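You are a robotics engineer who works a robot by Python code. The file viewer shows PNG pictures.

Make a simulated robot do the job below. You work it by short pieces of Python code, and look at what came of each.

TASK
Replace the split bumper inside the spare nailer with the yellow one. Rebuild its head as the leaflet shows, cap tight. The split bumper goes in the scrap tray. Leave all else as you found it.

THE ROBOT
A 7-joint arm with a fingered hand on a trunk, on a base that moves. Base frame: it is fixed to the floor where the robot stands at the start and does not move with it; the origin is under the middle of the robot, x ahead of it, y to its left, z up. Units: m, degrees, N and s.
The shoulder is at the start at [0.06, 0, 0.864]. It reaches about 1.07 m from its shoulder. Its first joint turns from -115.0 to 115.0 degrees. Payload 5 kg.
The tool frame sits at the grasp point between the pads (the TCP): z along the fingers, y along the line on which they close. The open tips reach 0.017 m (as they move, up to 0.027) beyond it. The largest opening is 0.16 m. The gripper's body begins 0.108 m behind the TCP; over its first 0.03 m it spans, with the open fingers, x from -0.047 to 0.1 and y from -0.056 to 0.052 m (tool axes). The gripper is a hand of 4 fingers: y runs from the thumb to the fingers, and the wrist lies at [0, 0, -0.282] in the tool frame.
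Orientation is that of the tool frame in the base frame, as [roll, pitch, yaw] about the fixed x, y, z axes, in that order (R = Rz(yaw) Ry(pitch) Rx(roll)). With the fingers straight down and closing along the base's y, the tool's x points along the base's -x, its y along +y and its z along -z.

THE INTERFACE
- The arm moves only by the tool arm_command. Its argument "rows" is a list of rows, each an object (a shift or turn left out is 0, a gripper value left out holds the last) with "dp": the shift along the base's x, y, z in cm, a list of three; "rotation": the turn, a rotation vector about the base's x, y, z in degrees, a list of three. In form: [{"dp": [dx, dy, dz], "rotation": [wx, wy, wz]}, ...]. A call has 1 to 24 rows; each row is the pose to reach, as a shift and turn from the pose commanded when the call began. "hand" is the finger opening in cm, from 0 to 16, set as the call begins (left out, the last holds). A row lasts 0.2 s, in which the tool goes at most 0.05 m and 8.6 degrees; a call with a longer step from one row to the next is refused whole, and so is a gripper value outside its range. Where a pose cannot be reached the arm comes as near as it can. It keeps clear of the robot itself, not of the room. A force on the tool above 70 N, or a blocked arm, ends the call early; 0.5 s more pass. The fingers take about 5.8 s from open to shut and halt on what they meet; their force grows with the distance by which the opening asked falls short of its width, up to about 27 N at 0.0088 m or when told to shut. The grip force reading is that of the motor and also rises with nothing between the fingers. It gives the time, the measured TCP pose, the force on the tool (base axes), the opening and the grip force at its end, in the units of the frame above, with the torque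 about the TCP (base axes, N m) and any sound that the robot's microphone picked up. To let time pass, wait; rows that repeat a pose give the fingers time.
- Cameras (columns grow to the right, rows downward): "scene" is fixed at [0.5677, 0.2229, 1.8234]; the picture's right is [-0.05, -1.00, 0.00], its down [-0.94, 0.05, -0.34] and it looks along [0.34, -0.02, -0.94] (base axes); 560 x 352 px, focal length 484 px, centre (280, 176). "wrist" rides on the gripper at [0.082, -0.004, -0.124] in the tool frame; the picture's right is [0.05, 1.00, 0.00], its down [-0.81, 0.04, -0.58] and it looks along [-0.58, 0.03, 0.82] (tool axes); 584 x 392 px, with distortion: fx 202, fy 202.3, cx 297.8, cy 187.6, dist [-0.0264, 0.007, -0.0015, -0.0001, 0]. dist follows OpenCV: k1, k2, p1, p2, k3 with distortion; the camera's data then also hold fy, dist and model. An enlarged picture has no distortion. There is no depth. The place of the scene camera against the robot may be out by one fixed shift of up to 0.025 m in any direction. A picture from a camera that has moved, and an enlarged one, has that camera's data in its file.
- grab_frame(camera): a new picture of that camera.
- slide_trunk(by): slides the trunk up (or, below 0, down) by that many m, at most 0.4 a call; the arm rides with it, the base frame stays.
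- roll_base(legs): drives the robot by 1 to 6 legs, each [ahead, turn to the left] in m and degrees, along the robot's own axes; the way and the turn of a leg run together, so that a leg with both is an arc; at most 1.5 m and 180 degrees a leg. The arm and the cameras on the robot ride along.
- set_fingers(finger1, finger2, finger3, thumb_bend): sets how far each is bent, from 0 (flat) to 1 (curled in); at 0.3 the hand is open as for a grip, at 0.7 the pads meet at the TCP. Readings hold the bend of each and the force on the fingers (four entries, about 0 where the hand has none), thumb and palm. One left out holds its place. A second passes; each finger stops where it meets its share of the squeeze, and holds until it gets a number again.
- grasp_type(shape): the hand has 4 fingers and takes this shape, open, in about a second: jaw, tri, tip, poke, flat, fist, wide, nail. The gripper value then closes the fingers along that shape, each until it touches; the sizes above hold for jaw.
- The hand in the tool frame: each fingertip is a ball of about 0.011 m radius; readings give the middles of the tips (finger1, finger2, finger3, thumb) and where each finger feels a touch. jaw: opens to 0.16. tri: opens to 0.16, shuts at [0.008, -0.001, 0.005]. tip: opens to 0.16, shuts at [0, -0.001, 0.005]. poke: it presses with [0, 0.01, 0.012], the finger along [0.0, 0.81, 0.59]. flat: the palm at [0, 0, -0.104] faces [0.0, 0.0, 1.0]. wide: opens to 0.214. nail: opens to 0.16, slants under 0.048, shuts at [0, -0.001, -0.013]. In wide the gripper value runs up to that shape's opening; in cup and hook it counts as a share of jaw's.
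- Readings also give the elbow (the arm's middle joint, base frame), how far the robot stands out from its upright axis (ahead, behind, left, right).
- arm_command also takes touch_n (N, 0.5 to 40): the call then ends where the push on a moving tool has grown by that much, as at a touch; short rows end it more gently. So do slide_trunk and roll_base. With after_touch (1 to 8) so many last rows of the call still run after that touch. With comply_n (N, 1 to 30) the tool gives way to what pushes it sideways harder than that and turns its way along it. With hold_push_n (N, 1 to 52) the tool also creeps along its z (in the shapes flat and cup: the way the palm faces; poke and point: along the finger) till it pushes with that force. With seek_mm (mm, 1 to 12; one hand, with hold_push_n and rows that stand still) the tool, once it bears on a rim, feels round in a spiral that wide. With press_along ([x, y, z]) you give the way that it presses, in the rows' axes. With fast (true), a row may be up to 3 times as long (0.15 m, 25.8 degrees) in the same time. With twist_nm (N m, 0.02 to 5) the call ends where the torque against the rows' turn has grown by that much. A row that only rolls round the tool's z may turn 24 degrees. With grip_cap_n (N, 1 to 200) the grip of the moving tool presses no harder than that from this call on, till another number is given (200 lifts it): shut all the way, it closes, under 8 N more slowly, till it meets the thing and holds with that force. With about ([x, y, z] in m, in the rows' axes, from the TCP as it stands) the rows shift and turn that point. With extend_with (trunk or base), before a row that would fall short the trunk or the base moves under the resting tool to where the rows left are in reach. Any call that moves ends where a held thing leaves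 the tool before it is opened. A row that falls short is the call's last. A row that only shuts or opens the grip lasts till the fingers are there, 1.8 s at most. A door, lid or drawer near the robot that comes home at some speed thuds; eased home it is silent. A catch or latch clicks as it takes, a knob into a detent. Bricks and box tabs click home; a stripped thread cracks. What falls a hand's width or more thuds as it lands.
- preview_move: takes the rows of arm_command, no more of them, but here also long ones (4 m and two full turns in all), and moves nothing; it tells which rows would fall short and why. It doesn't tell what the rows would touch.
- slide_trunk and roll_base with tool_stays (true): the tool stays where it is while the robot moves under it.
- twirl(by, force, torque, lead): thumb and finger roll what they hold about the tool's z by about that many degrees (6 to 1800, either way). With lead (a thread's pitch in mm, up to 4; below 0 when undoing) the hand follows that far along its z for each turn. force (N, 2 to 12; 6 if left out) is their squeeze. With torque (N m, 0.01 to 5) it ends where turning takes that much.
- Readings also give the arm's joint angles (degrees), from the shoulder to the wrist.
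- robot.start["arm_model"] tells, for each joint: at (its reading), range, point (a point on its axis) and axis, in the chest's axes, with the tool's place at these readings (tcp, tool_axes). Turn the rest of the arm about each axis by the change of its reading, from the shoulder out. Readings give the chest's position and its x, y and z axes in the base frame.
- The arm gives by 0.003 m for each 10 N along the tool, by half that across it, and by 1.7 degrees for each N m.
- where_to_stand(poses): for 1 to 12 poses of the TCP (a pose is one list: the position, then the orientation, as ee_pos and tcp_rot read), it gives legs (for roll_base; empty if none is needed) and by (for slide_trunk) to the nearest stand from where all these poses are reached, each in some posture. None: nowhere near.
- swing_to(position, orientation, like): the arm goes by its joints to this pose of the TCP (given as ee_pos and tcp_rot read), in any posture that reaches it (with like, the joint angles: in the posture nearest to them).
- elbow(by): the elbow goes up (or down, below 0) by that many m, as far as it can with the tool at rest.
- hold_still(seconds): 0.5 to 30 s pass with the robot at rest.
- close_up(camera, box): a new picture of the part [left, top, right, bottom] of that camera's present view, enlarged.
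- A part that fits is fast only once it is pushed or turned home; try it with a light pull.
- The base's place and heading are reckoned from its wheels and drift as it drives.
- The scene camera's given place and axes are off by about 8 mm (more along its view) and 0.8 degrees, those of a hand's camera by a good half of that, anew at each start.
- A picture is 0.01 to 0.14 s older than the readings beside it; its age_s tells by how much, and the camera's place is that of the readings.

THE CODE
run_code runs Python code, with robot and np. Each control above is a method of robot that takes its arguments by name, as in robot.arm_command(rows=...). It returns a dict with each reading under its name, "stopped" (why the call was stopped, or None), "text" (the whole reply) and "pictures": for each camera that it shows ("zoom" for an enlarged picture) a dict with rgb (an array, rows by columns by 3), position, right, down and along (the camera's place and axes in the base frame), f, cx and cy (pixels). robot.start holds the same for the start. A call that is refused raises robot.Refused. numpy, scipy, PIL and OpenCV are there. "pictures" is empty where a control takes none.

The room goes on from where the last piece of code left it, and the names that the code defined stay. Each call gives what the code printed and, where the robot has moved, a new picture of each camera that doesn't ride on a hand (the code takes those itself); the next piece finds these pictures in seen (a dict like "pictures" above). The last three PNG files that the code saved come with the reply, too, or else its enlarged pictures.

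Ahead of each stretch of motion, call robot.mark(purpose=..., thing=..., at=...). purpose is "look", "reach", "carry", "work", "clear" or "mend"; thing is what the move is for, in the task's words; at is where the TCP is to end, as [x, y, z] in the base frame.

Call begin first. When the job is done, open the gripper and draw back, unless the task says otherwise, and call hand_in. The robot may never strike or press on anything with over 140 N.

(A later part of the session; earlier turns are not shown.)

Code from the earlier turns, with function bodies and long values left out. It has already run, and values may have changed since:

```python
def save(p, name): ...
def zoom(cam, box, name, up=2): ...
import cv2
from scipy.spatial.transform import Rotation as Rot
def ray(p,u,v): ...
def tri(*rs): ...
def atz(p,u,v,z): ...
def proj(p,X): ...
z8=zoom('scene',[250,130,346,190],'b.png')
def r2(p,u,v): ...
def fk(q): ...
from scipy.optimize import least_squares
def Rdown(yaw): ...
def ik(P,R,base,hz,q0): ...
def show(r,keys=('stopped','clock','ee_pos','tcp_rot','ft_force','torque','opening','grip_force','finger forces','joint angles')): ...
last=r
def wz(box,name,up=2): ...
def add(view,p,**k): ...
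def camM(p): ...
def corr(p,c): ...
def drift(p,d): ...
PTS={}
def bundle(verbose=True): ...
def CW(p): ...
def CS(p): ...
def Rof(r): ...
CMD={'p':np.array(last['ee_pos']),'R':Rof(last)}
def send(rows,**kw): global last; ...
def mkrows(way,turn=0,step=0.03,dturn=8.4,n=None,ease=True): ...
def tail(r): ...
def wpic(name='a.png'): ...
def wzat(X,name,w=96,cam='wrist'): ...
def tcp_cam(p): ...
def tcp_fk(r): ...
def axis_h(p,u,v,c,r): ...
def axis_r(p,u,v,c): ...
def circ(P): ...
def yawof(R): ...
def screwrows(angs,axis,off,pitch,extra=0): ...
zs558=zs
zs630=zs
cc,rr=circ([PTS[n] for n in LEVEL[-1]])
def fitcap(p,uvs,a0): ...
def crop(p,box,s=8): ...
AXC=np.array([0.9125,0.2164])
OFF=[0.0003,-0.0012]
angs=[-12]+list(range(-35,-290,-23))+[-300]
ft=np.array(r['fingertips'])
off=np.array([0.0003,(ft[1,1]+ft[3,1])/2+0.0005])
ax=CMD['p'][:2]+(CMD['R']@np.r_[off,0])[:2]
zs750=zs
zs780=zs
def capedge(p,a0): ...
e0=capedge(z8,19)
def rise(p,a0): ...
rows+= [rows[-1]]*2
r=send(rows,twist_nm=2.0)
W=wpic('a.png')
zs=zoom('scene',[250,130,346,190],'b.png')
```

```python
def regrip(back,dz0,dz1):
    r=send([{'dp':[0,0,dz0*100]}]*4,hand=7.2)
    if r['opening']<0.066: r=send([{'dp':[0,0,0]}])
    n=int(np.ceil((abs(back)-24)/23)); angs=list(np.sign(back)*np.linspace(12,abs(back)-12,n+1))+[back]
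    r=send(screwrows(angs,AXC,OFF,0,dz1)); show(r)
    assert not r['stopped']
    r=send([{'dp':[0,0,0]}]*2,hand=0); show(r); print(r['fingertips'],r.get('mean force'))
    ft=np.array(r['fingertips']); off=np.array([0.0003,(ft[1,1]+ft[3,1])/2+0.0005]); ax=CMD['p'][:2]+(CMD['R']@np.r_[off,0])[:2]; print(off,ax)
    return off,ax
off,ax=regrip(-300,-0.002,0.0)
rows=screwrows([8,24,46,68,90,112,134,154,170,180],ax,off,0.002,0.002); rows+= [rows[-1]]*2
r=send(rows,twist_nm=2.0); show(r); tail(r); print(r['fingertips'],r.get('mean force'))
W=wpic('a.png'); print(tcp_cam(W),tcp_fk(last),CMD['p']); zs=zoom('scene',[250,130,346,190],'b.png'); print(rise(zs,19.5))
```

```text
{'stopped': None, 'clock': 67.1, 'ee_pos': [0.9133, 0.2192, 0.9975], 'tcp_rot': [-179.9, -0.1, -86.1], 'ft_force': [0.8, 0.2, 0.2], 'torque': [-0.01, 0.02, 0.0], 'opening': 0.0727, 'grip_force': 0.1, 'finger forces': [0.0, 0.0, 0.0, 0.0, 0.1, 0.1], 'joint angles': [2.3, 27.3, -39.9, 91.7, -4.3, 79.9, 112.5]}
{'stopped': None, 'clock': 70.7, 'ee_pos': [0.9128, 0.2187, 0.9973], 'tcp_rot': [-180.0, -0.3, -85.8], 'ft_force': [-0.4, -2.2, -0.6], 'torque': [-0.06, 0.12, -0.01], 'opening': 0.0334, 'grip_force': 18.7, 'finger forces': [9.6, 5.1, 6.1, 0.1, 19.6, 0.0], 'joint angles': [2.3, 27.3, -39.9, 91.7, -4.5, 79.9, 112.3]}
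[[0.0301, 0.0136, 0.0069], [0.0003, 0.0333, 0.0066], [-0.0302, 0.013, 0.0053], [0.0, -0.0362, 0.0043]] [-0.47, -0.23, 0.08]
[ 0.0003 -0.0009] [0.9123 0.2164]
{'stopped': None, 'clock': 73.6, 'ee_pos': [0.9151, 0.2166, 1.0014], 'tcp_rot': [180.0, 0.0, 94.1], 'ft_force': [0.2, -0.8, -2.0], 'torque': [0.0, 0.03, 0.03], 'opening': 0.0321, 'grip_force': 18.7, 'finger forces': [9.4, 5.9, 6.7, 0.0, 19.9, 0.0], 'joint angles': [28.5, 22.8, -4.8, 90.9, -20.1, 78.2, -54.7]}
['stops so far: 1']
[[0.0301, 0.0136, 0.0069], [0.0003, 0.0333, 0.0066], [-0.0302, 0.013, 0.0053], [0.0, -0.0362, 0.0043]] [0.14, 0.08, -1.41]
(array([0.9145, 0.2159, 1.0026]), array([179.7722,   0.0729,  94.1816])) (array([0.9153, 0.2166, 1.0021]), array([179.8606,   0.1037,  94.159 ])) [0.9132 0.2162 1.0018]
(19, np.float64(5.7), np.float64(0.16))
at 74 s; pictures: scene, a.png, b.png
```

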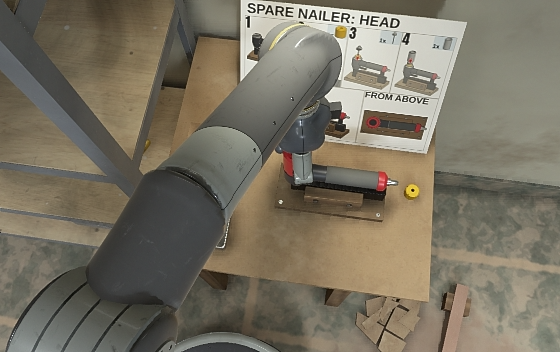

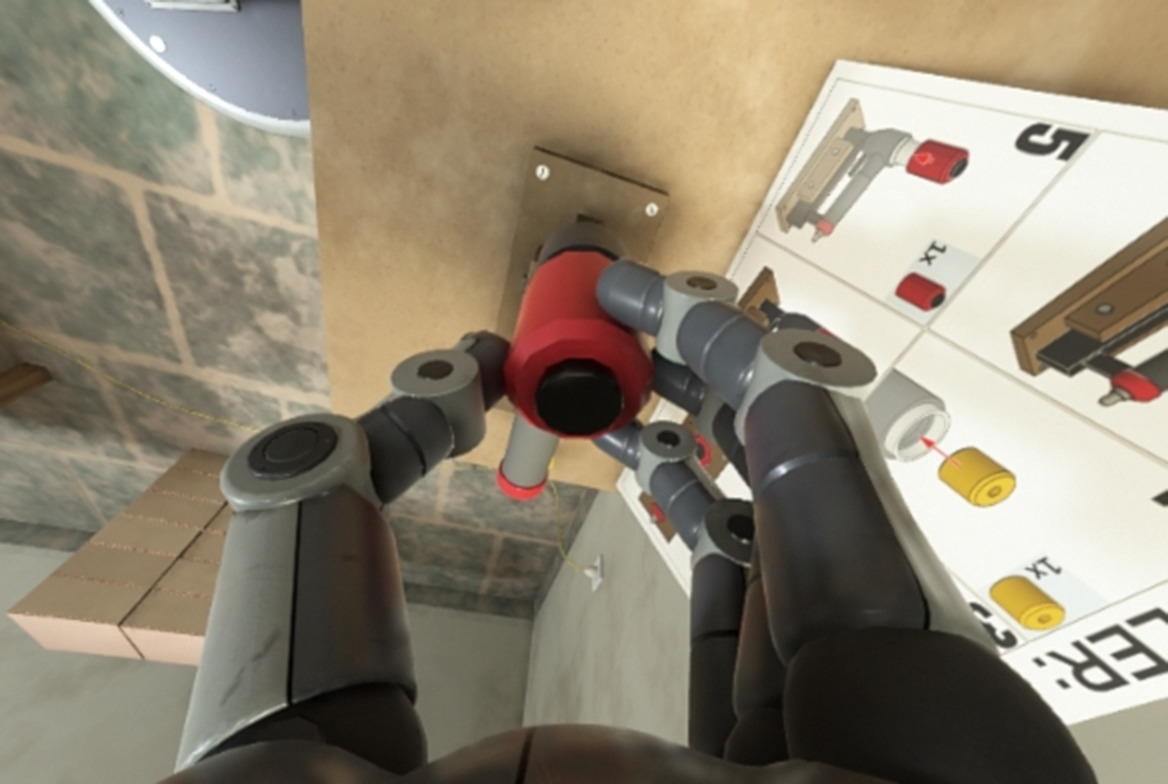

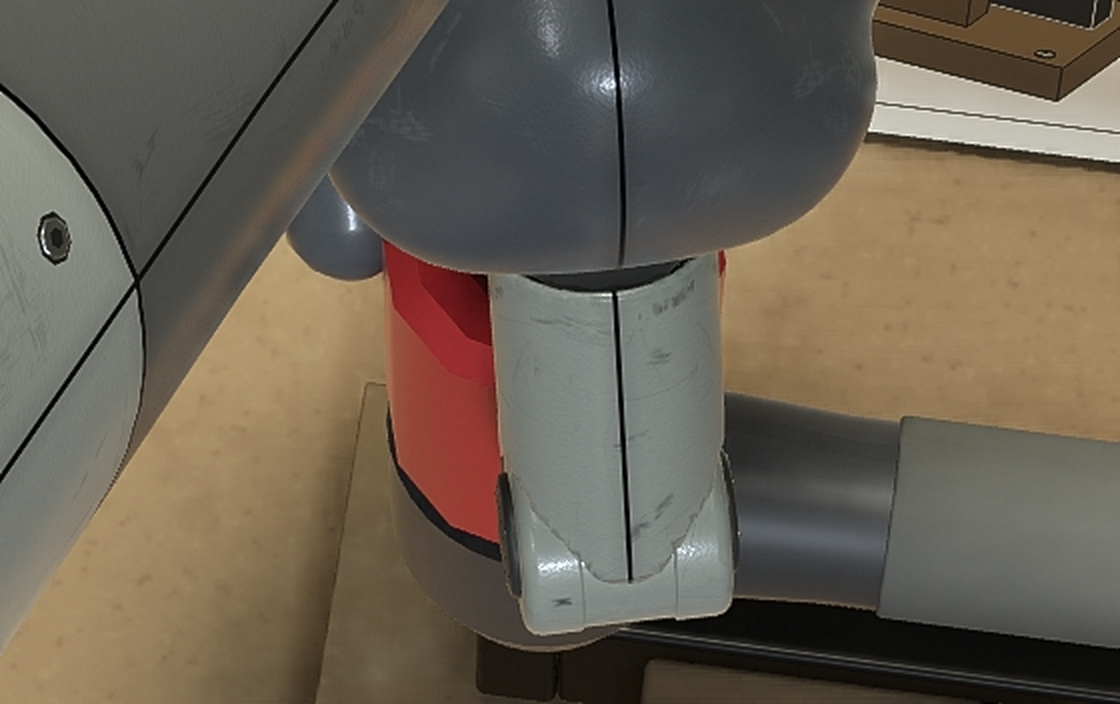

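```python
cap_off=dict(p=CMD['p'].copy(),yaw=yawof(CMD['R']),meas=tcp_fk(last)[0]); zcap_off=zoom('wrist',[215,115,375,230],'c.png')
robot.mark(purpose='carry',thing='cap',at=[0.78,0.24,0.86])
r=send([{'dp':[0,0,z]} for z in (0.2,0.5,1.0,1.5)],touch_n=6); show(r); tail(r)
if not r['stopped']:
    r=send([{'dp':[0,0,z]} for z in (0.6,1.6,2.8,4.2,5.6,6.5,6.5,6.5)]); show(r); tail(r); print(r.get('mean force'))
W=wpic('a.png'); zs=zoom('scene',[250,120,346,180],'b.png')
```

```text
{'stopped': None, 'clock': 74.8, 'ee_pos': [0.9146, 0.218, 1.0153], 'tcp_rot': [180.0, 0.0, 94.0], 'ft_force': [0.5, 0.6, -1.5], 'torque': [-0.04, 0.01, -0.03], 'opening': 0.0322, 'grip_force': 27.5, 'finger forces': [10.2, 7.3, 7.9, 0.0, 24.1, 0.0], 'joint angles': [28.4, 22.1, -4.9, 89.8, -20.9, 80.4, -55.3]}
['stops so far: 1']
{'stopped': None, 'clock': 76.5, 'ee_pos': [0.9148, 0.2172, 1.0825], 'tcp_rot': [180.0, 0.0, 94.1], 'ft_force': [-0.3, -0.1, -1.0], 'torque': [-0.03, -0.02, 0.01], 'opening': 0.0321, 'grip_force': 26.9, 'finger forces': [10.3, 7.5, 8.3, 0.0, 25.0, 0.0], 'joint angles': [28.2, 20.1, -5.3, 83.0, -25.4, 91.7, -59.6]}
['stops so far: 1']
[-0.08, -0.38, -0.87]
at 77 s; pictures: scene, c.png, a.png, b.png
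```

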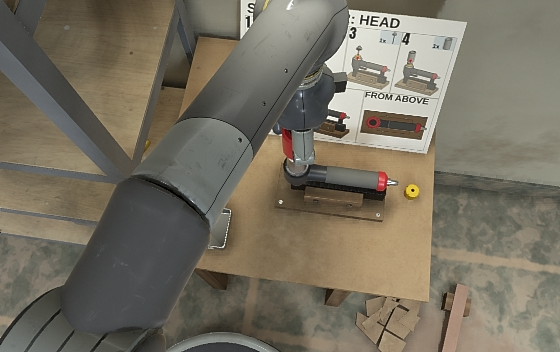

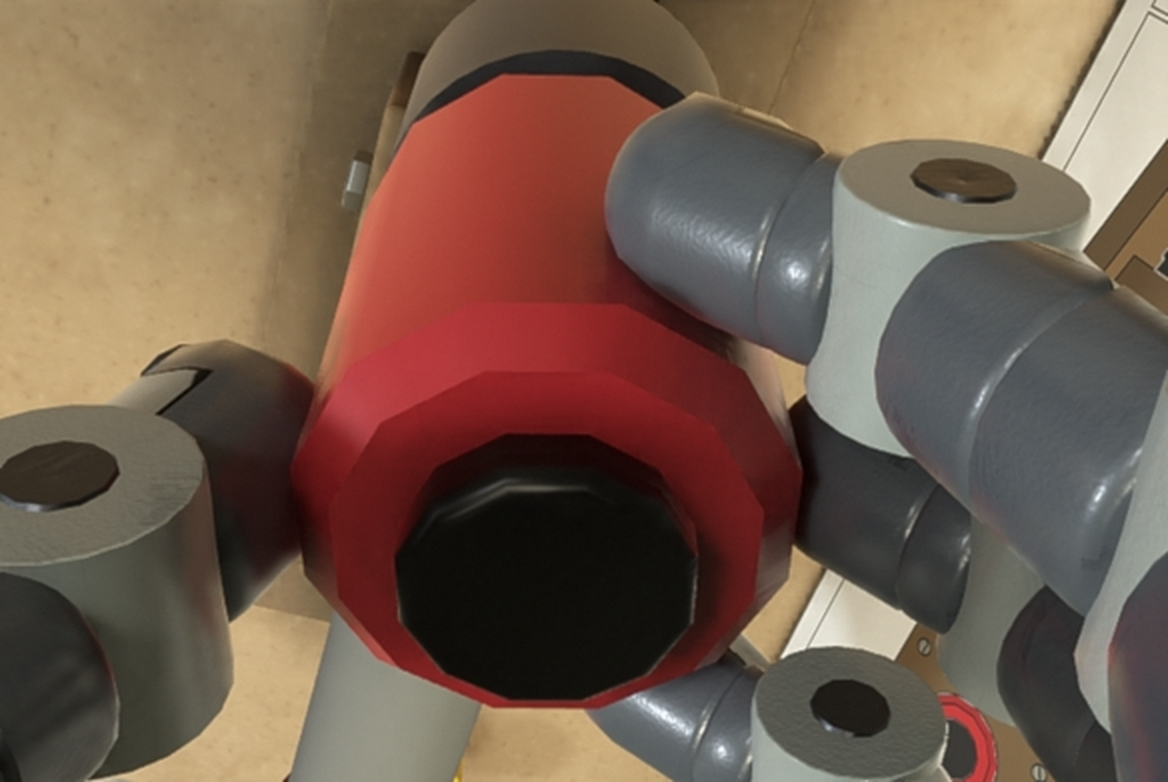

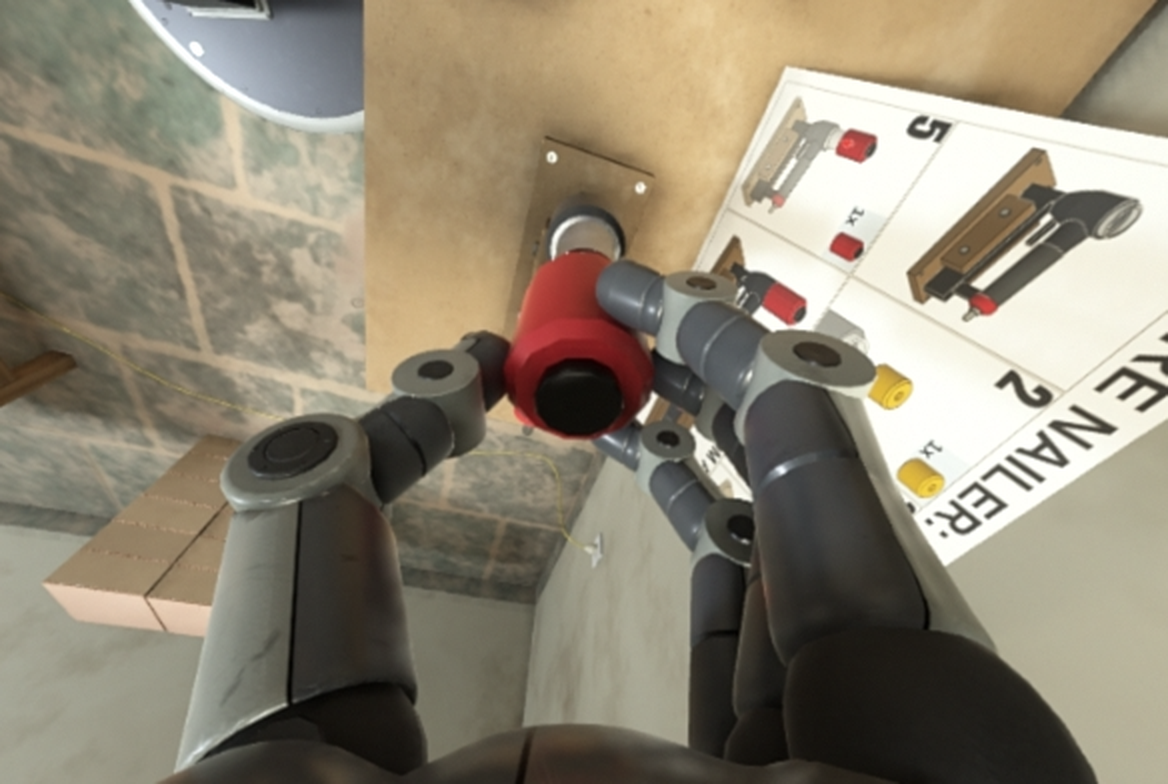

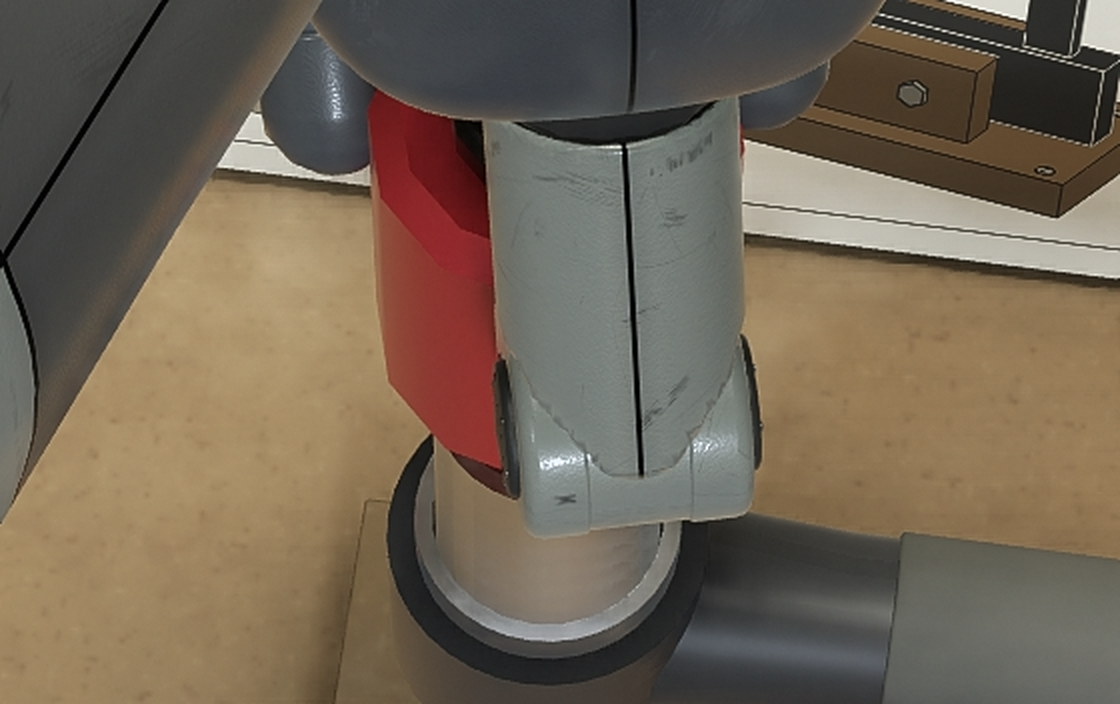

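```python
CAPSPOT=np.array([0.765,0.125])
robot.mark(purpose='carry',thing='cap',at=[0.765,0.125,0.858])
rows=mkrows([[0.86,0.185,1.08],[0.80,0.148,1.045],[0.772,0.13,0.98],[0.765,0.125,0.92],[0.765,0.125,0.868]],turn=-60,step=0.032)
print(len(rows),robot.preview_move(rows=rows)['text'])
r=send(rows); show(r); tail(r)
r=send([{'dp':[0,0,-0.2*k]} for k in range(1,11)],touch_n=3); show(r); tail(r)
W=wpic('a.png'); print(tcp_cam(W),tcp_fk(last),CMD['p'])
```

```text
12 every row is in reach
fingertips at the last pose, as now bent (base frame): [[0.799, 0.131, 0.861], [0.784, 0.098, 0.862], [0.748, 0.098, 0.862], [0.746, 0.156, 0.864]]
{'stopped': None, 'clock': 79.4, 'ee_pos': [0.7656, 0.1264, 0.8672], 'tcp_rot': [-179.7, 0.0, 33.7], 'ft_force': [0.2, -0.1, -1.7], 'torque': [0.0, -0.09, 0.0], 'opening': 0.0321, 'grip_force': 26.6, 'finger forces': [10.1, 8.3, 8.1, 0.0, 25.7, 0.0], 'joint angles': [34.4, 24.7, -18.2, 111.8, -3.3, 52.9, -10.9]}
['stops so far: 1']
{'stopped': "stopped in row 7: the force on the tool changed by as much as was asked; the commanded pose now lies on the row's line, as far along as the tool got", 'clock': 81.4, 'ee_pos': [0.7673, 0.1269, 0.8569], 'tcp_rot': [-179.9, -0.1, 33.8], 'ft_force': [-0.2, -0.3, 0.8], 'torque': [-0.02, -0.01, 0.0], 'opening': 0.0321, 'grip_force': 27.2, 'finger forces': [10.5, 8.8, 8.4, 0.1, 27.3, 0.1], 'joint angles': [34.6, 25.7, -17.9, 112.2, -2.2, 51.0, -10.9]}
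['stops so far: 1', "stopped in row 7: the force on the tool changed by as much as was asked; the commanded pose now lies on the row's line, as far along as the tool got"]
(array([0.7648, 0.1257, 0.8573]), array([-179.9506,   -0.0461,   33.8126])) (array([0.7674, 0.1255, 0.8572]), array([-179.9508,   -0.0642,   33.8169])) [0.7673 0.1269 0.8569]
at 81 s; pictures: scene, a.png
```

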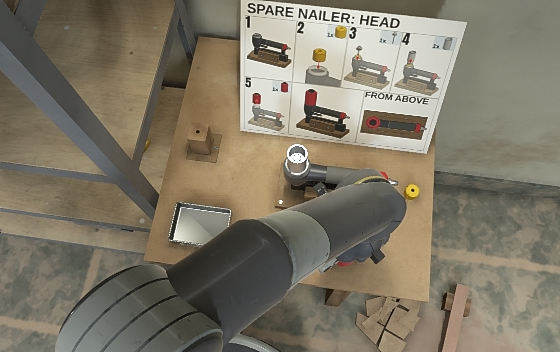

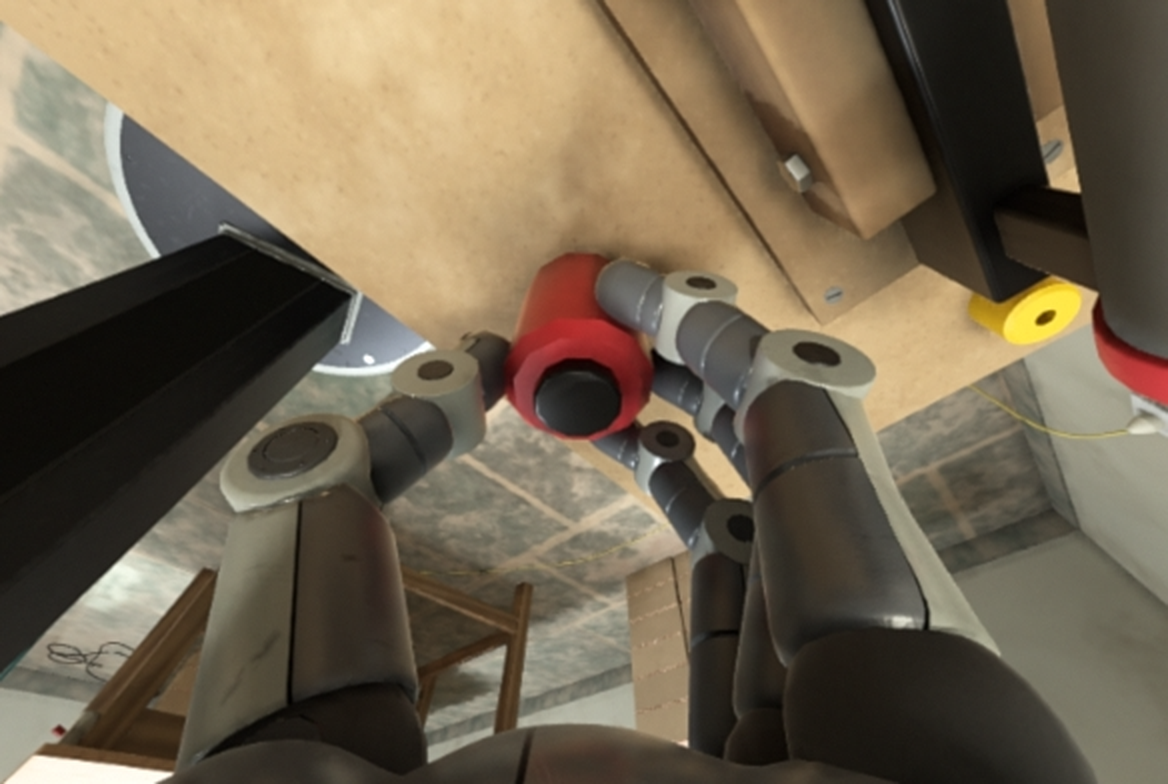

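```python
CMD['p']=np.array([0.765,0.125,0.857]); CMD['R']=Rdown(cap_off['yaw']-60)
cap_down=dict(p=CMD['p'].copy(),yaw=yawof(CMD['R']))
def send(rows,**kw):
    global last
    r=robot.arm_command(rows=rows,**kw); last=r
    m=(np.array(r['ee_pos'])+tcp_fk(r)[0])/2
    if r['stopped'] and "row's line" in r['stopped']:
        pts=np.array([[0,0,0]]+[x.get('dp',[0,0,0]) for x in rows])/100+CMD['p']; best=None
        for a,b in zip(pts[:-1],pts[1:]):
            if np.allclose(a,b): continue
            t=np.clip((m-a)@(b-a)/((b-a)@(b-a)),0,1); P=a+t*(b-a)
            if best is None or np.linalg.norm(P-m)<np.linalg.norm(best-m): best=P
        if best is not None: CMD['p']=best
        if any(np.any(x.get('rotation',[0,0,0])) for x in rows): CMD['R']=Rof(r)
    elif r['stopped'] or 'hold_push_n' in kw or 'comply_n' in kw or 'commanded pose is now' in r['text']:
        CMD['p']=m;CMD['R']=Rof(r)
    else:
        CMD['p']=CMD['p']+np.array(rows[-1].get('dp',[0,0,0]))/100
        CMD['R']=Rot.from_rotvec(rows[-1].get('rotation',[0,0,0]),degrees=True).as_matrix()@CMD['R']
    return r
zsl=zoom('scene',[250,130,346,190],'b.png')
robot.mark(purpose='clear',thing='cap',at=[0.765,0.125,0.95])
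r=send([{'dp':[0,0,0]}]*4,hand=7.2); show(r)
robot.mark(purpose='reach',thing='sleeve',at=[0.9124,0.2166,0.995])
rows=mkrows([[0.765,0.125,0.92],[0.772,0.13,0.98],[0.80,0.148,1.04],[0.85,0.18,1.068],[0.903,0.2166,1.06]],turn=-cap_down['yaw'],step=0.035)
r=send(rows); show(r); tail(r)
r=robot.grasp_type(shape='tri'); last=r; print(r['fingertips'],r['opening'])
W=wpic('a.png'); zw=wzat([0.9124,0.2166,0.985],'c.png',130); print(tcp_cam(W),tcp_fk(last),CMD['p'])
```

```text
{'stopped': None, 'clock': 83.2, 'ee_pos': [0.7673, 0.1268, 0.8567], 'tcp_rot': [-179.8, -0.1, 33.8], 'ft_force': [0.8, 0.3, 0.5], 'torque': [0.01, 0.03, 0.01], 'opening': 0.0725, 'grip_force': 0.0, 'finger forces': [0.0, 0.0, 0.0, 0.0, 0.0, 0.0], 'joint angles': [34.7, 25.8, -17.9, 112.2, -2.2, 51.1, -10.9]}
{'stopped': None, 'clock': 86.0, 'ee_pos': [0.9033, 0.2167, 1.0603], 'tcp_rot': [180.0, 0.3, 0.0], 'ft_force': [-0.4, 0.5, -0.4], 'torque': [-0.06, 0.03, -0.02], 'opening': 0.0728, 'grip_force': 0.1, 'finger forces': [0.0, 0.0, 0.0, 0.0, 0.0, 0.0], 'joint angles': [15.9, 20.4, -21.6, 87.4, -18.3, 87.9, 31.2]}
['stops so far: 1']
[[0.0298, 0.0881, 0.0068], [-0.0002, 0.0872, 0.007], [-0.0296, 0.1164, -0.0092], [-0.0006, -0.0884, 0.0056]] 0.1581
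(array([0.9012, 0.2164, 1.0599]), array([179.9176,   0.1356,   0.0801])) (array([0.9033, 0.2164, 1.0598]), array([179.8299,   0.1746,   0.0583])) [0.903  0.2166 1.06  ]
at 87 s; pictures: scene, b.png, a.png, c.png
```

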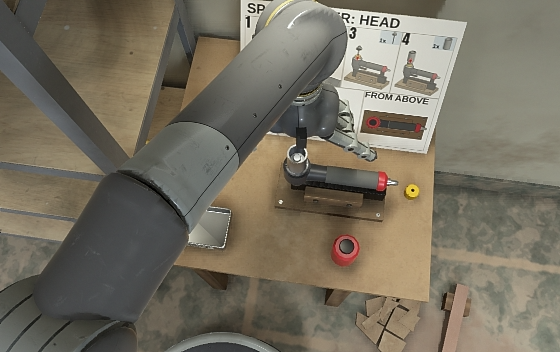

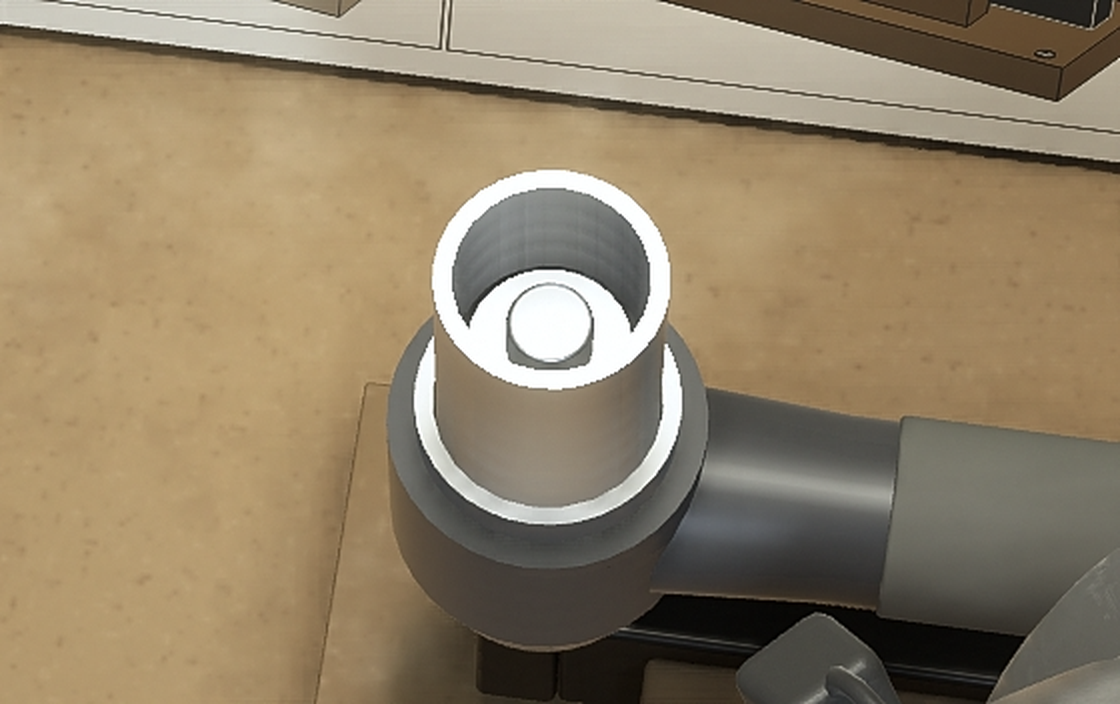

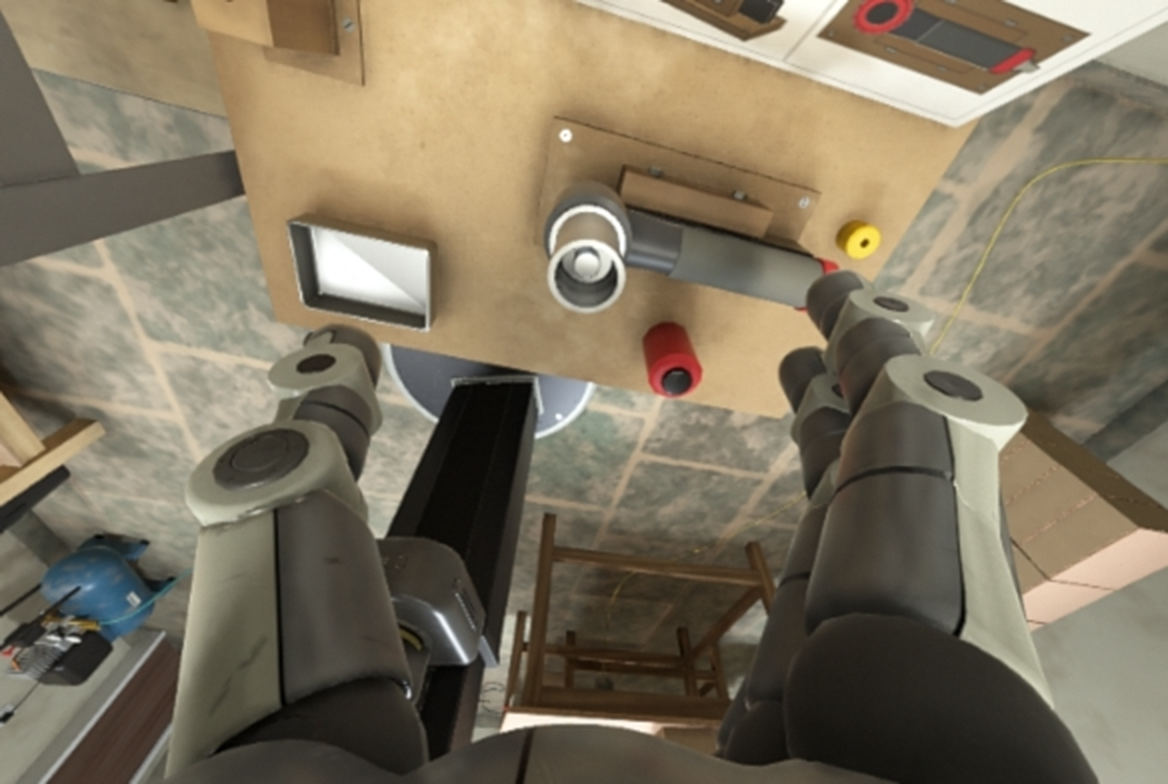

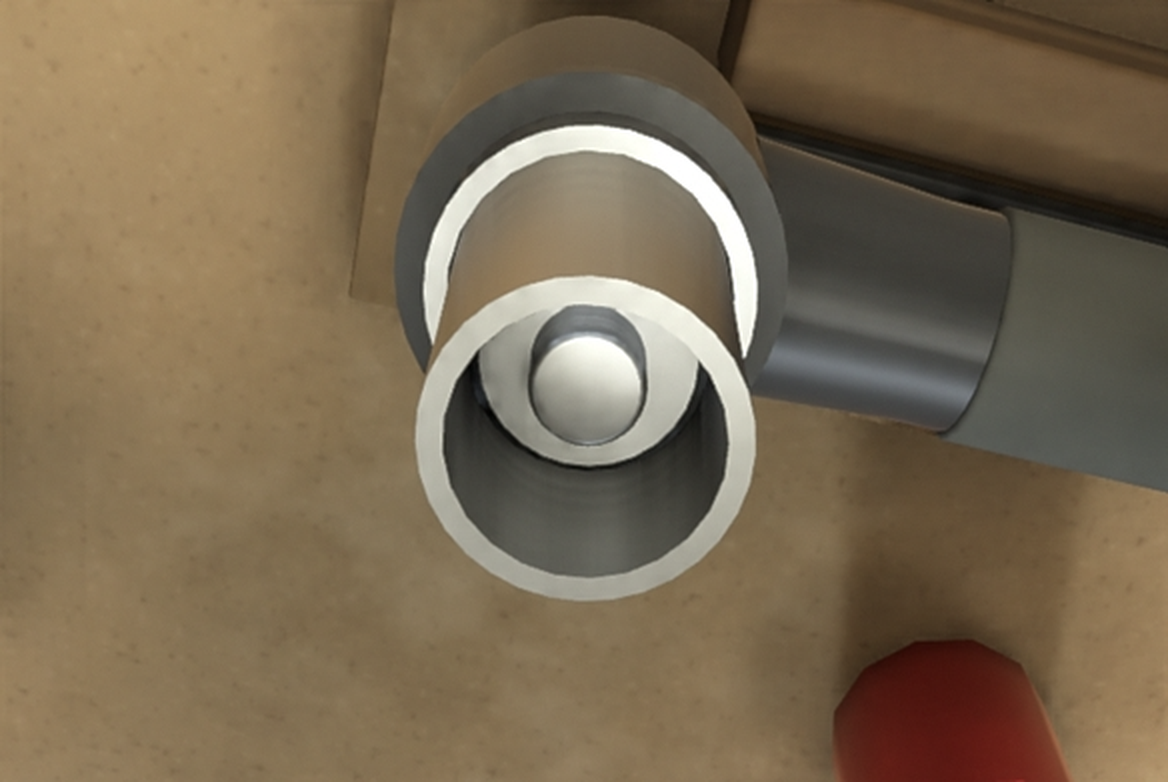

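```python
from scipy.ndimage import map_coordinates, gaussian_filter
def projN(p,X):
    d=np.asarray(X)-p['position']; c=d@camM(p); return np.stack([p['cx']+p['f']*c[...,0]/c[...,2],p['cy']+p['f']*c[...,1]/c[...,2]],-1)
def fitcirc(obs,x0,fix={}):
    # obs: list of (corrected cam, [(u,v) 2x px]); x=(cx,cy,z,r)
    free=[i for i in range(4) if i not in fix]
    def full(y):
        x=np.array(x0,float); x[free]=y
        for i,v in fix.items(): x[i]=v
        return x
    def f(y):
        x=full(y); return [(np.linalg.norm(atz(p,u/2,v/2,x[2])[:2]-x[:2])-x[3])*1000 for p,L in obs for u,v in L]
    s=least_squares(f,np.array(x0,float)[free],x_scale=0.001); return full(s.x),round(float(np.std(s.fun)),3)
def edges(p,x,angs=range(0,360,6),w=0.0008,thr=3):
    im=gaussian_filter(p['rgb'].astype(float),(0.7,0.7,0)); out=[]
    for a in np.radians(list(angs)):
        rs=x[3]+np.linspace(-w,w,41); uv=projN(p,np.c_[x[0]+rs*np.cos(a),x[1]+rs*np.sin(a),np.full(41,x[2])])
        if uv.min()<1 or uv[:,0].max()>im.shape[1]-1 or uv[:,1].max()>im.shape[0]-1: continue
        v=np.array([map_coordinates(im[...,c],(uv-0.5).T[::-1],order=2) for c in range(3)])
        g=np.linalg.norm(np.gradient(v,axis=1),axis=0)/np.linalg.norm(uv[1]-uv[0]); i=np.argmax(g)
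        if 0<i<40 and g[i]>thr: out.append(tuple(uv[i]*2))
    return out
a,b=CS(zsl),CW(zw)
x0=[0.9124,0.2166,1.0,0.019]
def both(name,La,Lb,x0):
    x,e=fitcirc([(a,La),(b,Lb)],x0); print(name,x,e); return x
sl=both('sleeve outer',[(432,277),(671,278),(552,169),(552,390)],[(416,438),(755,440),(586,276),(586,600)],x0)
si=both('sleeve inner',[(453,277),(650,278),(552,188),(552,369)],[(443,438),(728,440),(586,305),(586,576)],x0)
kn=both('knob',[(508,322),(593,322),(551,283),(551,362)],[(530,388),(645,388),(587,445)],[0.9124,0.2166,0.98,0.007])
pt=both('piston top',[(551,268),(469,328),(632,332),(500,285),(605,288)],[(480,365),(698,365),(589,465),(510,435)],[0.9124,0.2166,0.97,0.014])
nk=both('neck outer',[(414,398),(682,398),(548,524)],[(424,290),(758,290),(591,125)],[0.9124,0.2166,0.95,0.022])
sh=both('shoulder',[(388,420),(708,420),(548,568)],[(396,265),(788,268),(592,72)],[0.9124,0.2166,0.943,0.026])
print(fitcirc([(a,edges(a,sl)),(b,edges(b,sl))],sl), fitcirc([(a,edges(a,si)),(b,edges(b,si))],si))
```

```text
sleeve outer [0.9125 0.2164 1.0011 0.0184] 0.389
sleeve inner [0.9126 0.2164 1.0013 0.0153] 0.347
knob [0.9125 0.2163 0.9837 0.0067] 0.346
piston top [0.9127 0.2163 0.9744 0.0132] 0.322
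neck outer [0.9126 0.2163 0.9514 0.0218] 0.417
shoulder [0.9125 0.2163 0.9431 0.0263] 0.401
(array([0.9125, 0.2164, 1.0012, 0.0184]), 0.377) (array([0.9125, 0.2163, 1.0013, 0.0153]), 0.361)
at 87 s; pictures: none, as the robot has not moved
```

```python
def zraw(cam,X,w=96,p=None):
    if p is None: p=robot.grab_frame(camera=cam)['pictures'][cam]
    u,v=proj(CW(p) if cam=='wrist' else CS(p),X); H,Wd=p['rgb'].shape[:2]; h=w*H/Wd
    if not(4<u<Wd-4 and 4<v<H-4): return None
    u=min(max(u,w/2),Wd-w/2); v=min(max(v,h/2),H-h/2)
    return robot.close_up(camera=cam,box=[int(round(u-w/2)),int(round(v-h/2)),int(round(u+w/2)),int(round(v+h/2))])['pictures']['zoom']
def ortho(q,c,z,half,res=0.0001):
    g=np.arange(-half,half+res/2,res); X,Y=np.meshgrid(c[0]+g,c[1]+g,indexing='ij')
    uv=projN(q,np.stack([X,Y,np.full_like(X,z)],-1))-0.5
    return cv2.remap(np.ascontiguousarray(q['rgb']),uv[...,0].astype(np.float32),uv[...,1].astype(np.float32),cv2.INTER_CUBIC),g
def finddisc(q,P,r0,search=0.004):
    im,g=ortho(q,P,P[2],r0+search+0.001); f=gaussian_filter(im.astype(float),(1.5,1.5,0))
    G=np.sqrt((np.gradient(f,axis=0)**2+np.gradient(f,axis=1)**2).sum(2)); G=np.minimum(G,np.percentile(G,95)).astype(np.float32)
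    n=int(r0/0.0001)+4; k=np.arange(-n,n+1)*0.0001; K=np.exp(-((np.hypot(*np.meshgrid(k,k))-r0)/0.00015)**2).astype(np.float32)
    M=cv2.matchTemplate(G,K,cv2.TM_CCOEFF_NORMED); i,j=np.unravel_index(M.argmax(),M.shape)
    return np.array([P[0]+g[i+n],P[1]+g[j+n],P[2]]),float(M.max())
LM={'sBL':0.0039,'sFL':0.0039,'sBR':0.0039,'sFR':0.0039,'sSt':0.0039}
def locate(verbose=True):
    p=robot.grab_frame(camera='wrist')['pictures']['wrist']; got=[]
    for n,r0 in LM.items():
        z=zraw('wrist',PTS[n],96,p)
        if z is None: continue
        q=CW(z); P,s=finddisc(q,PTS[n],r0)
        if verbose: print(' ',n,((P-PTS[n])[:2]*1000).round(1),round(s,2),end=';')
        if s>0.42: got.append((z,n,projN(q,P)))
    def f(x): return np.r_[[e for z,n,uv in got for e in (projN(corr(CW(z),x),PTS[n])-uv)/0.8],x[:3]/0.001,x[3:]/0.001]
    x=least_squares(f,np.zeros(6),x_scale=0.001).x
    LOC['x']=x; t=tcp_cam(corr(p,x))
    if verbose: print('\n  TCP by landmarks',t[0],t[1].round(2),'n',len(got),'res',np.round(f(x)[:-6]*0.8,1),'cmd',CMD['p'],'fk',tcp_fk(last)[0])
    LOC['p']=t[0]; LOC['R']=Rot.from_euler('xyz',t[1],degrees=True).as_matrix()
    return t
LOC={}
def CL(z): return corr(CW(z),LOC['x'])
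locate()
b=CL(zw)
print(fitcirc([(a,edges(a,sl)),(b,edges(b,sl))],sl), fitcirc([(a,edges(a,si)),(b,edges(b,si))],si))
kn=both('knob',[(508,322),(593,322),(551,283),(551,362)],[(530,388),(645,388),(587,445)],[0.9124,0.2166,0.98,0.007])
pt=both('piston top',[(551,268),(469,328),(632,332),(500,285),(605,288)],[(480,365),(698,365),(589,465),(510,435)],[0.9124,0.2166,0.97,0.014])
nk=both('neck outer',[(414,398),(682,398),(548,524)],[(424,290),(758,290),(591,125)],[0.9124,0.2166,0.95,0.022])
```

```text
sBL [-0.4 -0.8] 0.53;  sFL [ 4.7 -0.4] 0.2;  sBR [-0.5 -0.3] 0.51;  sFR [0.1 4.5] 0.15;  sSt [-0.6 -0.6] 0.52;
  TCP by landmarks [0.9017 0.217  1.0602] [179.91   0.13   0.08] n 3 res [-0.9  0.4  0.4 -0.1  0.4 -0.3] cmd [0.903  0.2166 1.06  ] fk [0.9033 0.2164 1.0598]
(array([0.9127, 0.2166, 1.0008, 0.0184]), 0.166) (array([0.9127, 0.2166, 1.001 , 0.0154]), 0.199)
knob [0.9127 0.2166 0.9833 0.0067] 0.122
piston top [0.9128 0.2166 0.974  0.0132] 0.135
neck outer [0.9128 0.2166 0.951  0.0218] 0.173
at 87 s; pictures: 144_zoom.png, 145_zoom.png, 146_zoom.png
```

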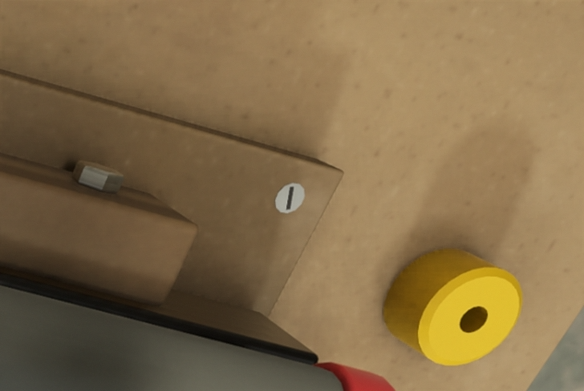

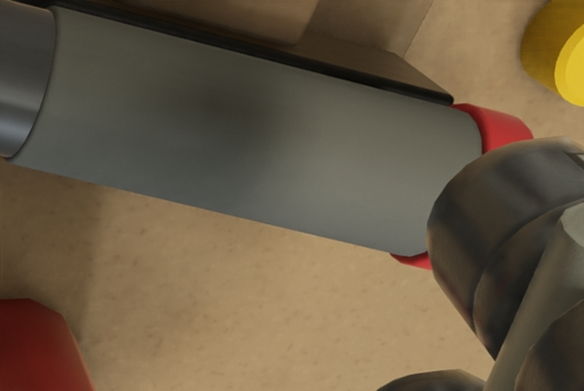

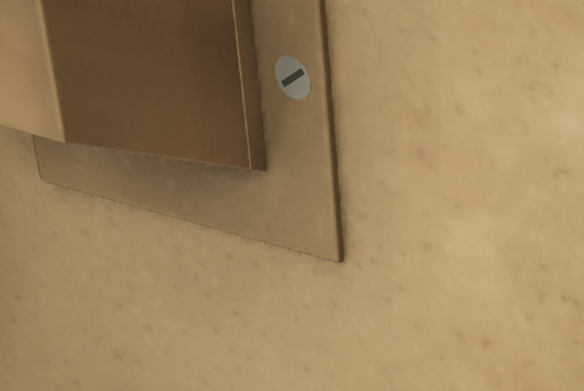

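```python
AX=np.array([0.9127,0.2166])
robot.mark(purpose='reach',thing='sleeve',at=[0.904,0.2156,0.992])
r=send(mkrows([[0.904,0.2156,0.992]],n=9),hand=5.5); show(r); print(r['fingertips'])
r=send([{'dp':[0,0,0]}]*2,hand=0,grip_cap_n=16); show(r); print(r['fingertips'],r.get('touch'),r.get('mean force'))
locate()
W=wpic('a.png'); zw=zoom('wrist',[215,100,375,215],'c.png'); zs=zoom('scene',[250,130,346,190],'b.png')
```

```text
{'stopped': None, 'clock': 89.2, 'ee_pos': [0.9044, 0.2166, 0.9925], 'tcp_rot': [179.9, 0.2, 0.0], 'ft_force': [-0.7, 1.0, -0.3], 'torque': [0.02, -0.04, 0.04], 'opening': 0.0551, 'grip_force': 0.1, 'finger forces': [0.1, 0.0, 0.1, 0.0, 0.0, 0.0], 'joint angles': [16.2, 23.4, -21.1, 93.3, -12.8, 76.9, 34.1]}
[[0.03, 0.0358, 0.0059], [0.0, 0.0364, 0.0062], [-0.0301, 0.1203, -0.011], [-0.0005, -0.0425, 0.004]]
{'stopped': None, 'clock': 91.5, 'ee_pos': [0.9044, 0.2165, 0.9922], 'tcp_rot': [179.9, 0.2, 0.0], 'ft_force': [-0.5, -0.7, -0.2], 'torque': [0.0, -0.01, -0.01], 'opening': 0.0256, 'grip_force': 10.8, 'finger forces': [5.0, 5.1, 0.0, 0.1, 10.1, 0.0], 'joint angles': [16.2, 23.4, -21.2, 93.3, -12.8, 76.8, 34.2]}
[[0.0305, 0.0165, 0.0057], [-0.0002, 0.0225, 0.0061], [-0.0296, 0.109, -0.0015], [0.0001, -0.0283, 0.004]] [[0.023, 0.0105, 0.0066], [0.0022, 0.0158, 0.006], None, [0.0025, -0.0177, 0.0038]] [-0.07, -0.3, 0.28]
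  sBL [-0.  -0.7] 0.56;  sFL [ 4.3 -0.7] 0.24;  sBR [-0.1 -0.3] 0.51;  sFR [-4.  -4.5] 0.16;  sSt [-0.2 -0.8] 0.31;
  TCP by landmarks [0.9037 0.217  0.9926] [179.81   0.24   0.08] n 2 res [-0.2  0.2  0.2 -0.2] cmd [0.904  0.2156 0.992 ] fk [0.9049 0.2156 0.9917]
at 92 s; pictures: scene, a.png, c.png, b.png
```

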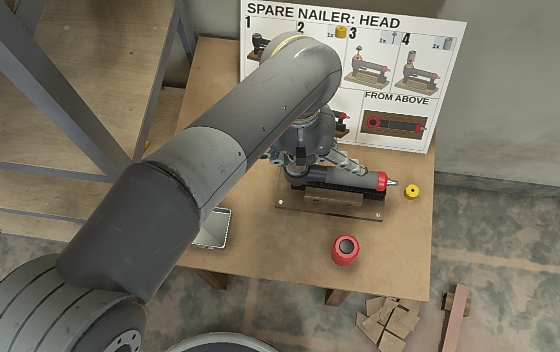

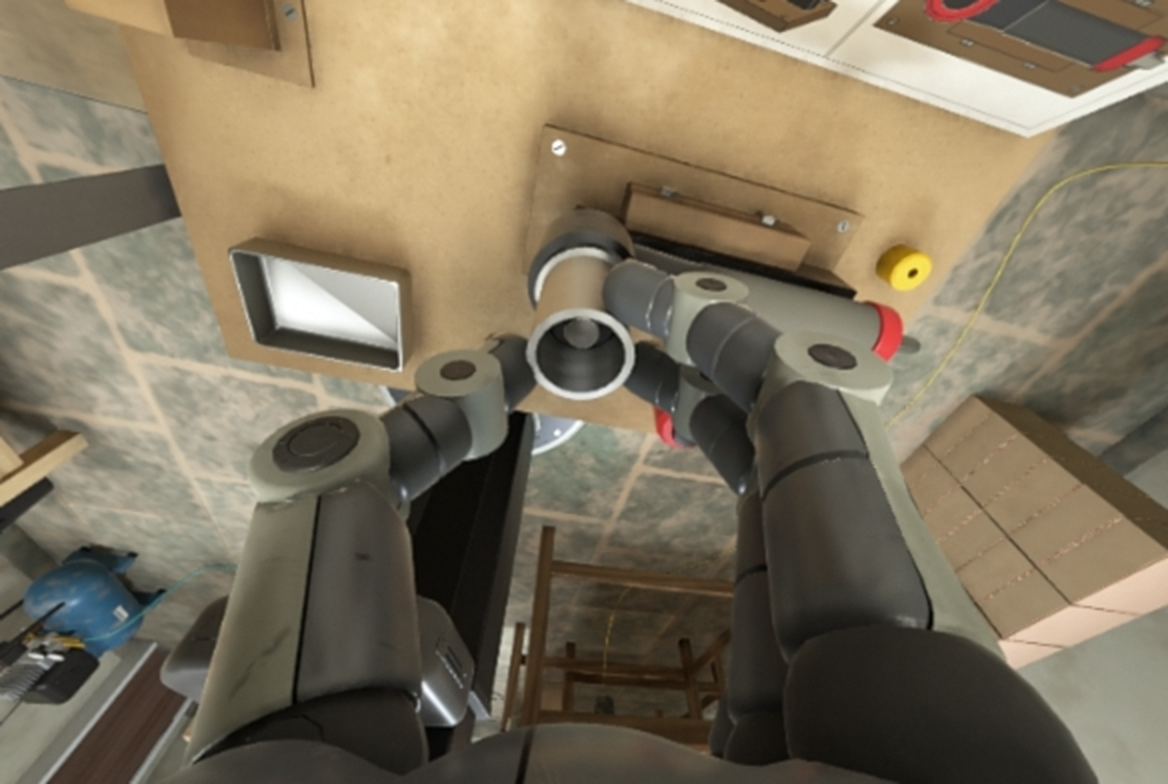

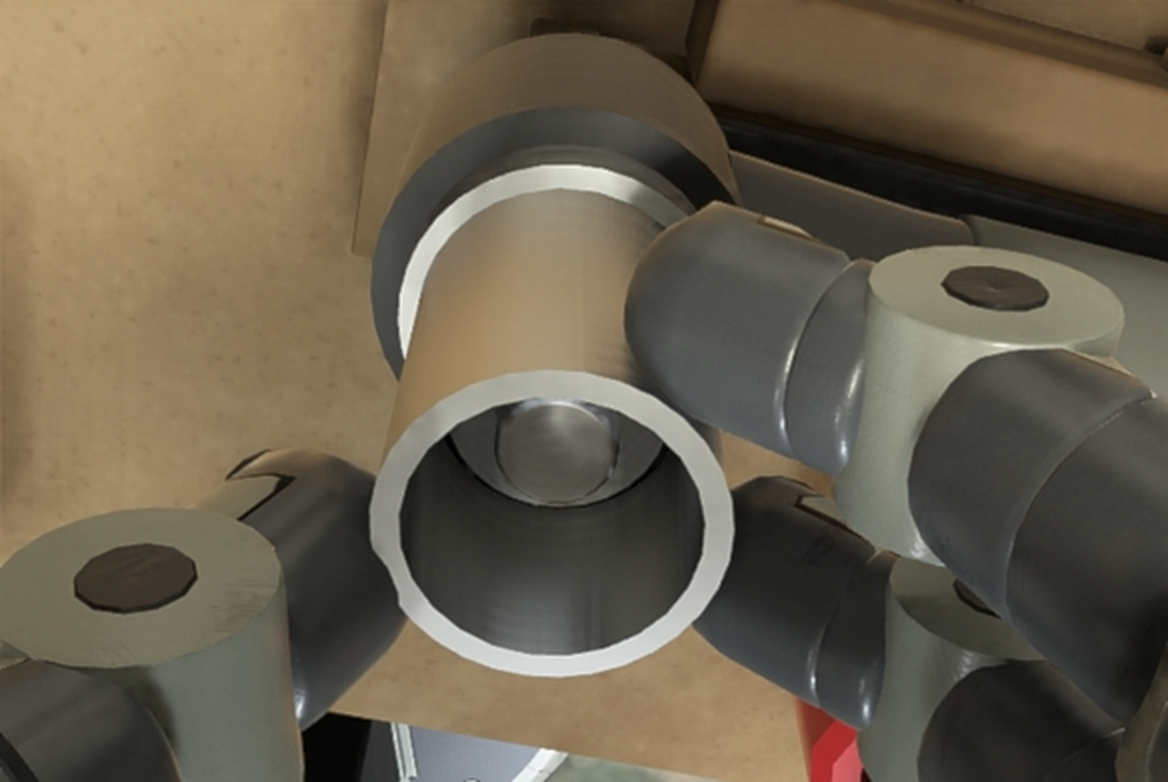

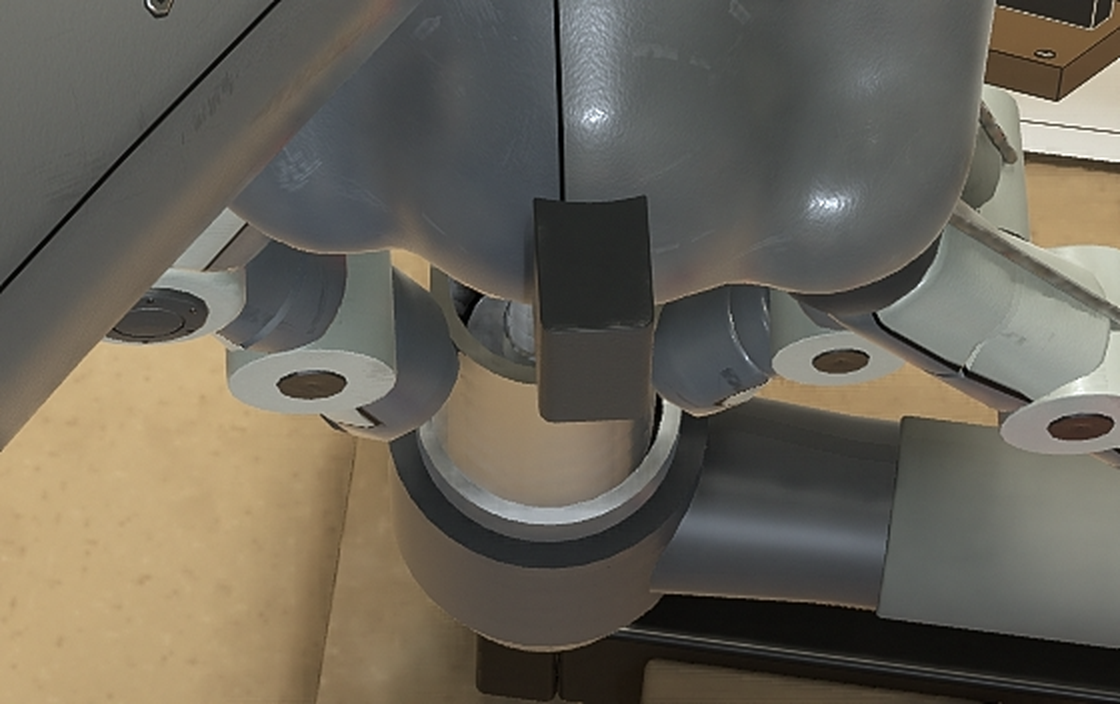

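```python
zsl_grip=zw; sl_grip=dict(p=CMD['p'].copy(),loc=LOC['p'].copy())
b=CL(zw); print(fitcirc([(b,edges(b,[0.9127,0.2175,1.001,0.0184],w=0.0014))],[0.9127,0.2175,1.001,0.0184],{2:1.001}))
robot.mark(purpose='carry',thing='sleeve',at=[0.79,0.27,0.862])
r=send([{'dp':[0,0,z]} for z in (0.2,0.5,1.0,1.5,2.0)],touch_n=8); show(r); tail(r)
zw=zoom('wrist',[215,100,375,215],'c.png'); zs=zoom('scene',[250,130,346,190],'b.png')
```

```text
(array([0.9133, 0.2173, 1.001 , 0.0183]), 0.174)
{'stopped': None, 'clock': 92.9, 'ee_pos': [0.9052, 0.2163, 1.0117], 'tcp_rot': [179.9, 0.2, 0.0], 'ft_force': [-1.1, 0.3, -0.4], 'torque': [-0.02, 0.02, 0.01], 'opening': 0.0256, 'grip_force': 11.3, 'finger forces': [4.9, 5.1, 0.0, 0.0, 10.2, 0.0], 'joint angles': [16.0, 22.5, -21.4, 91.5, -14.4, 80.1, 33.4]}
['stops so far: 1']
at 93 s; pictures: scene, c.png, b.png
```

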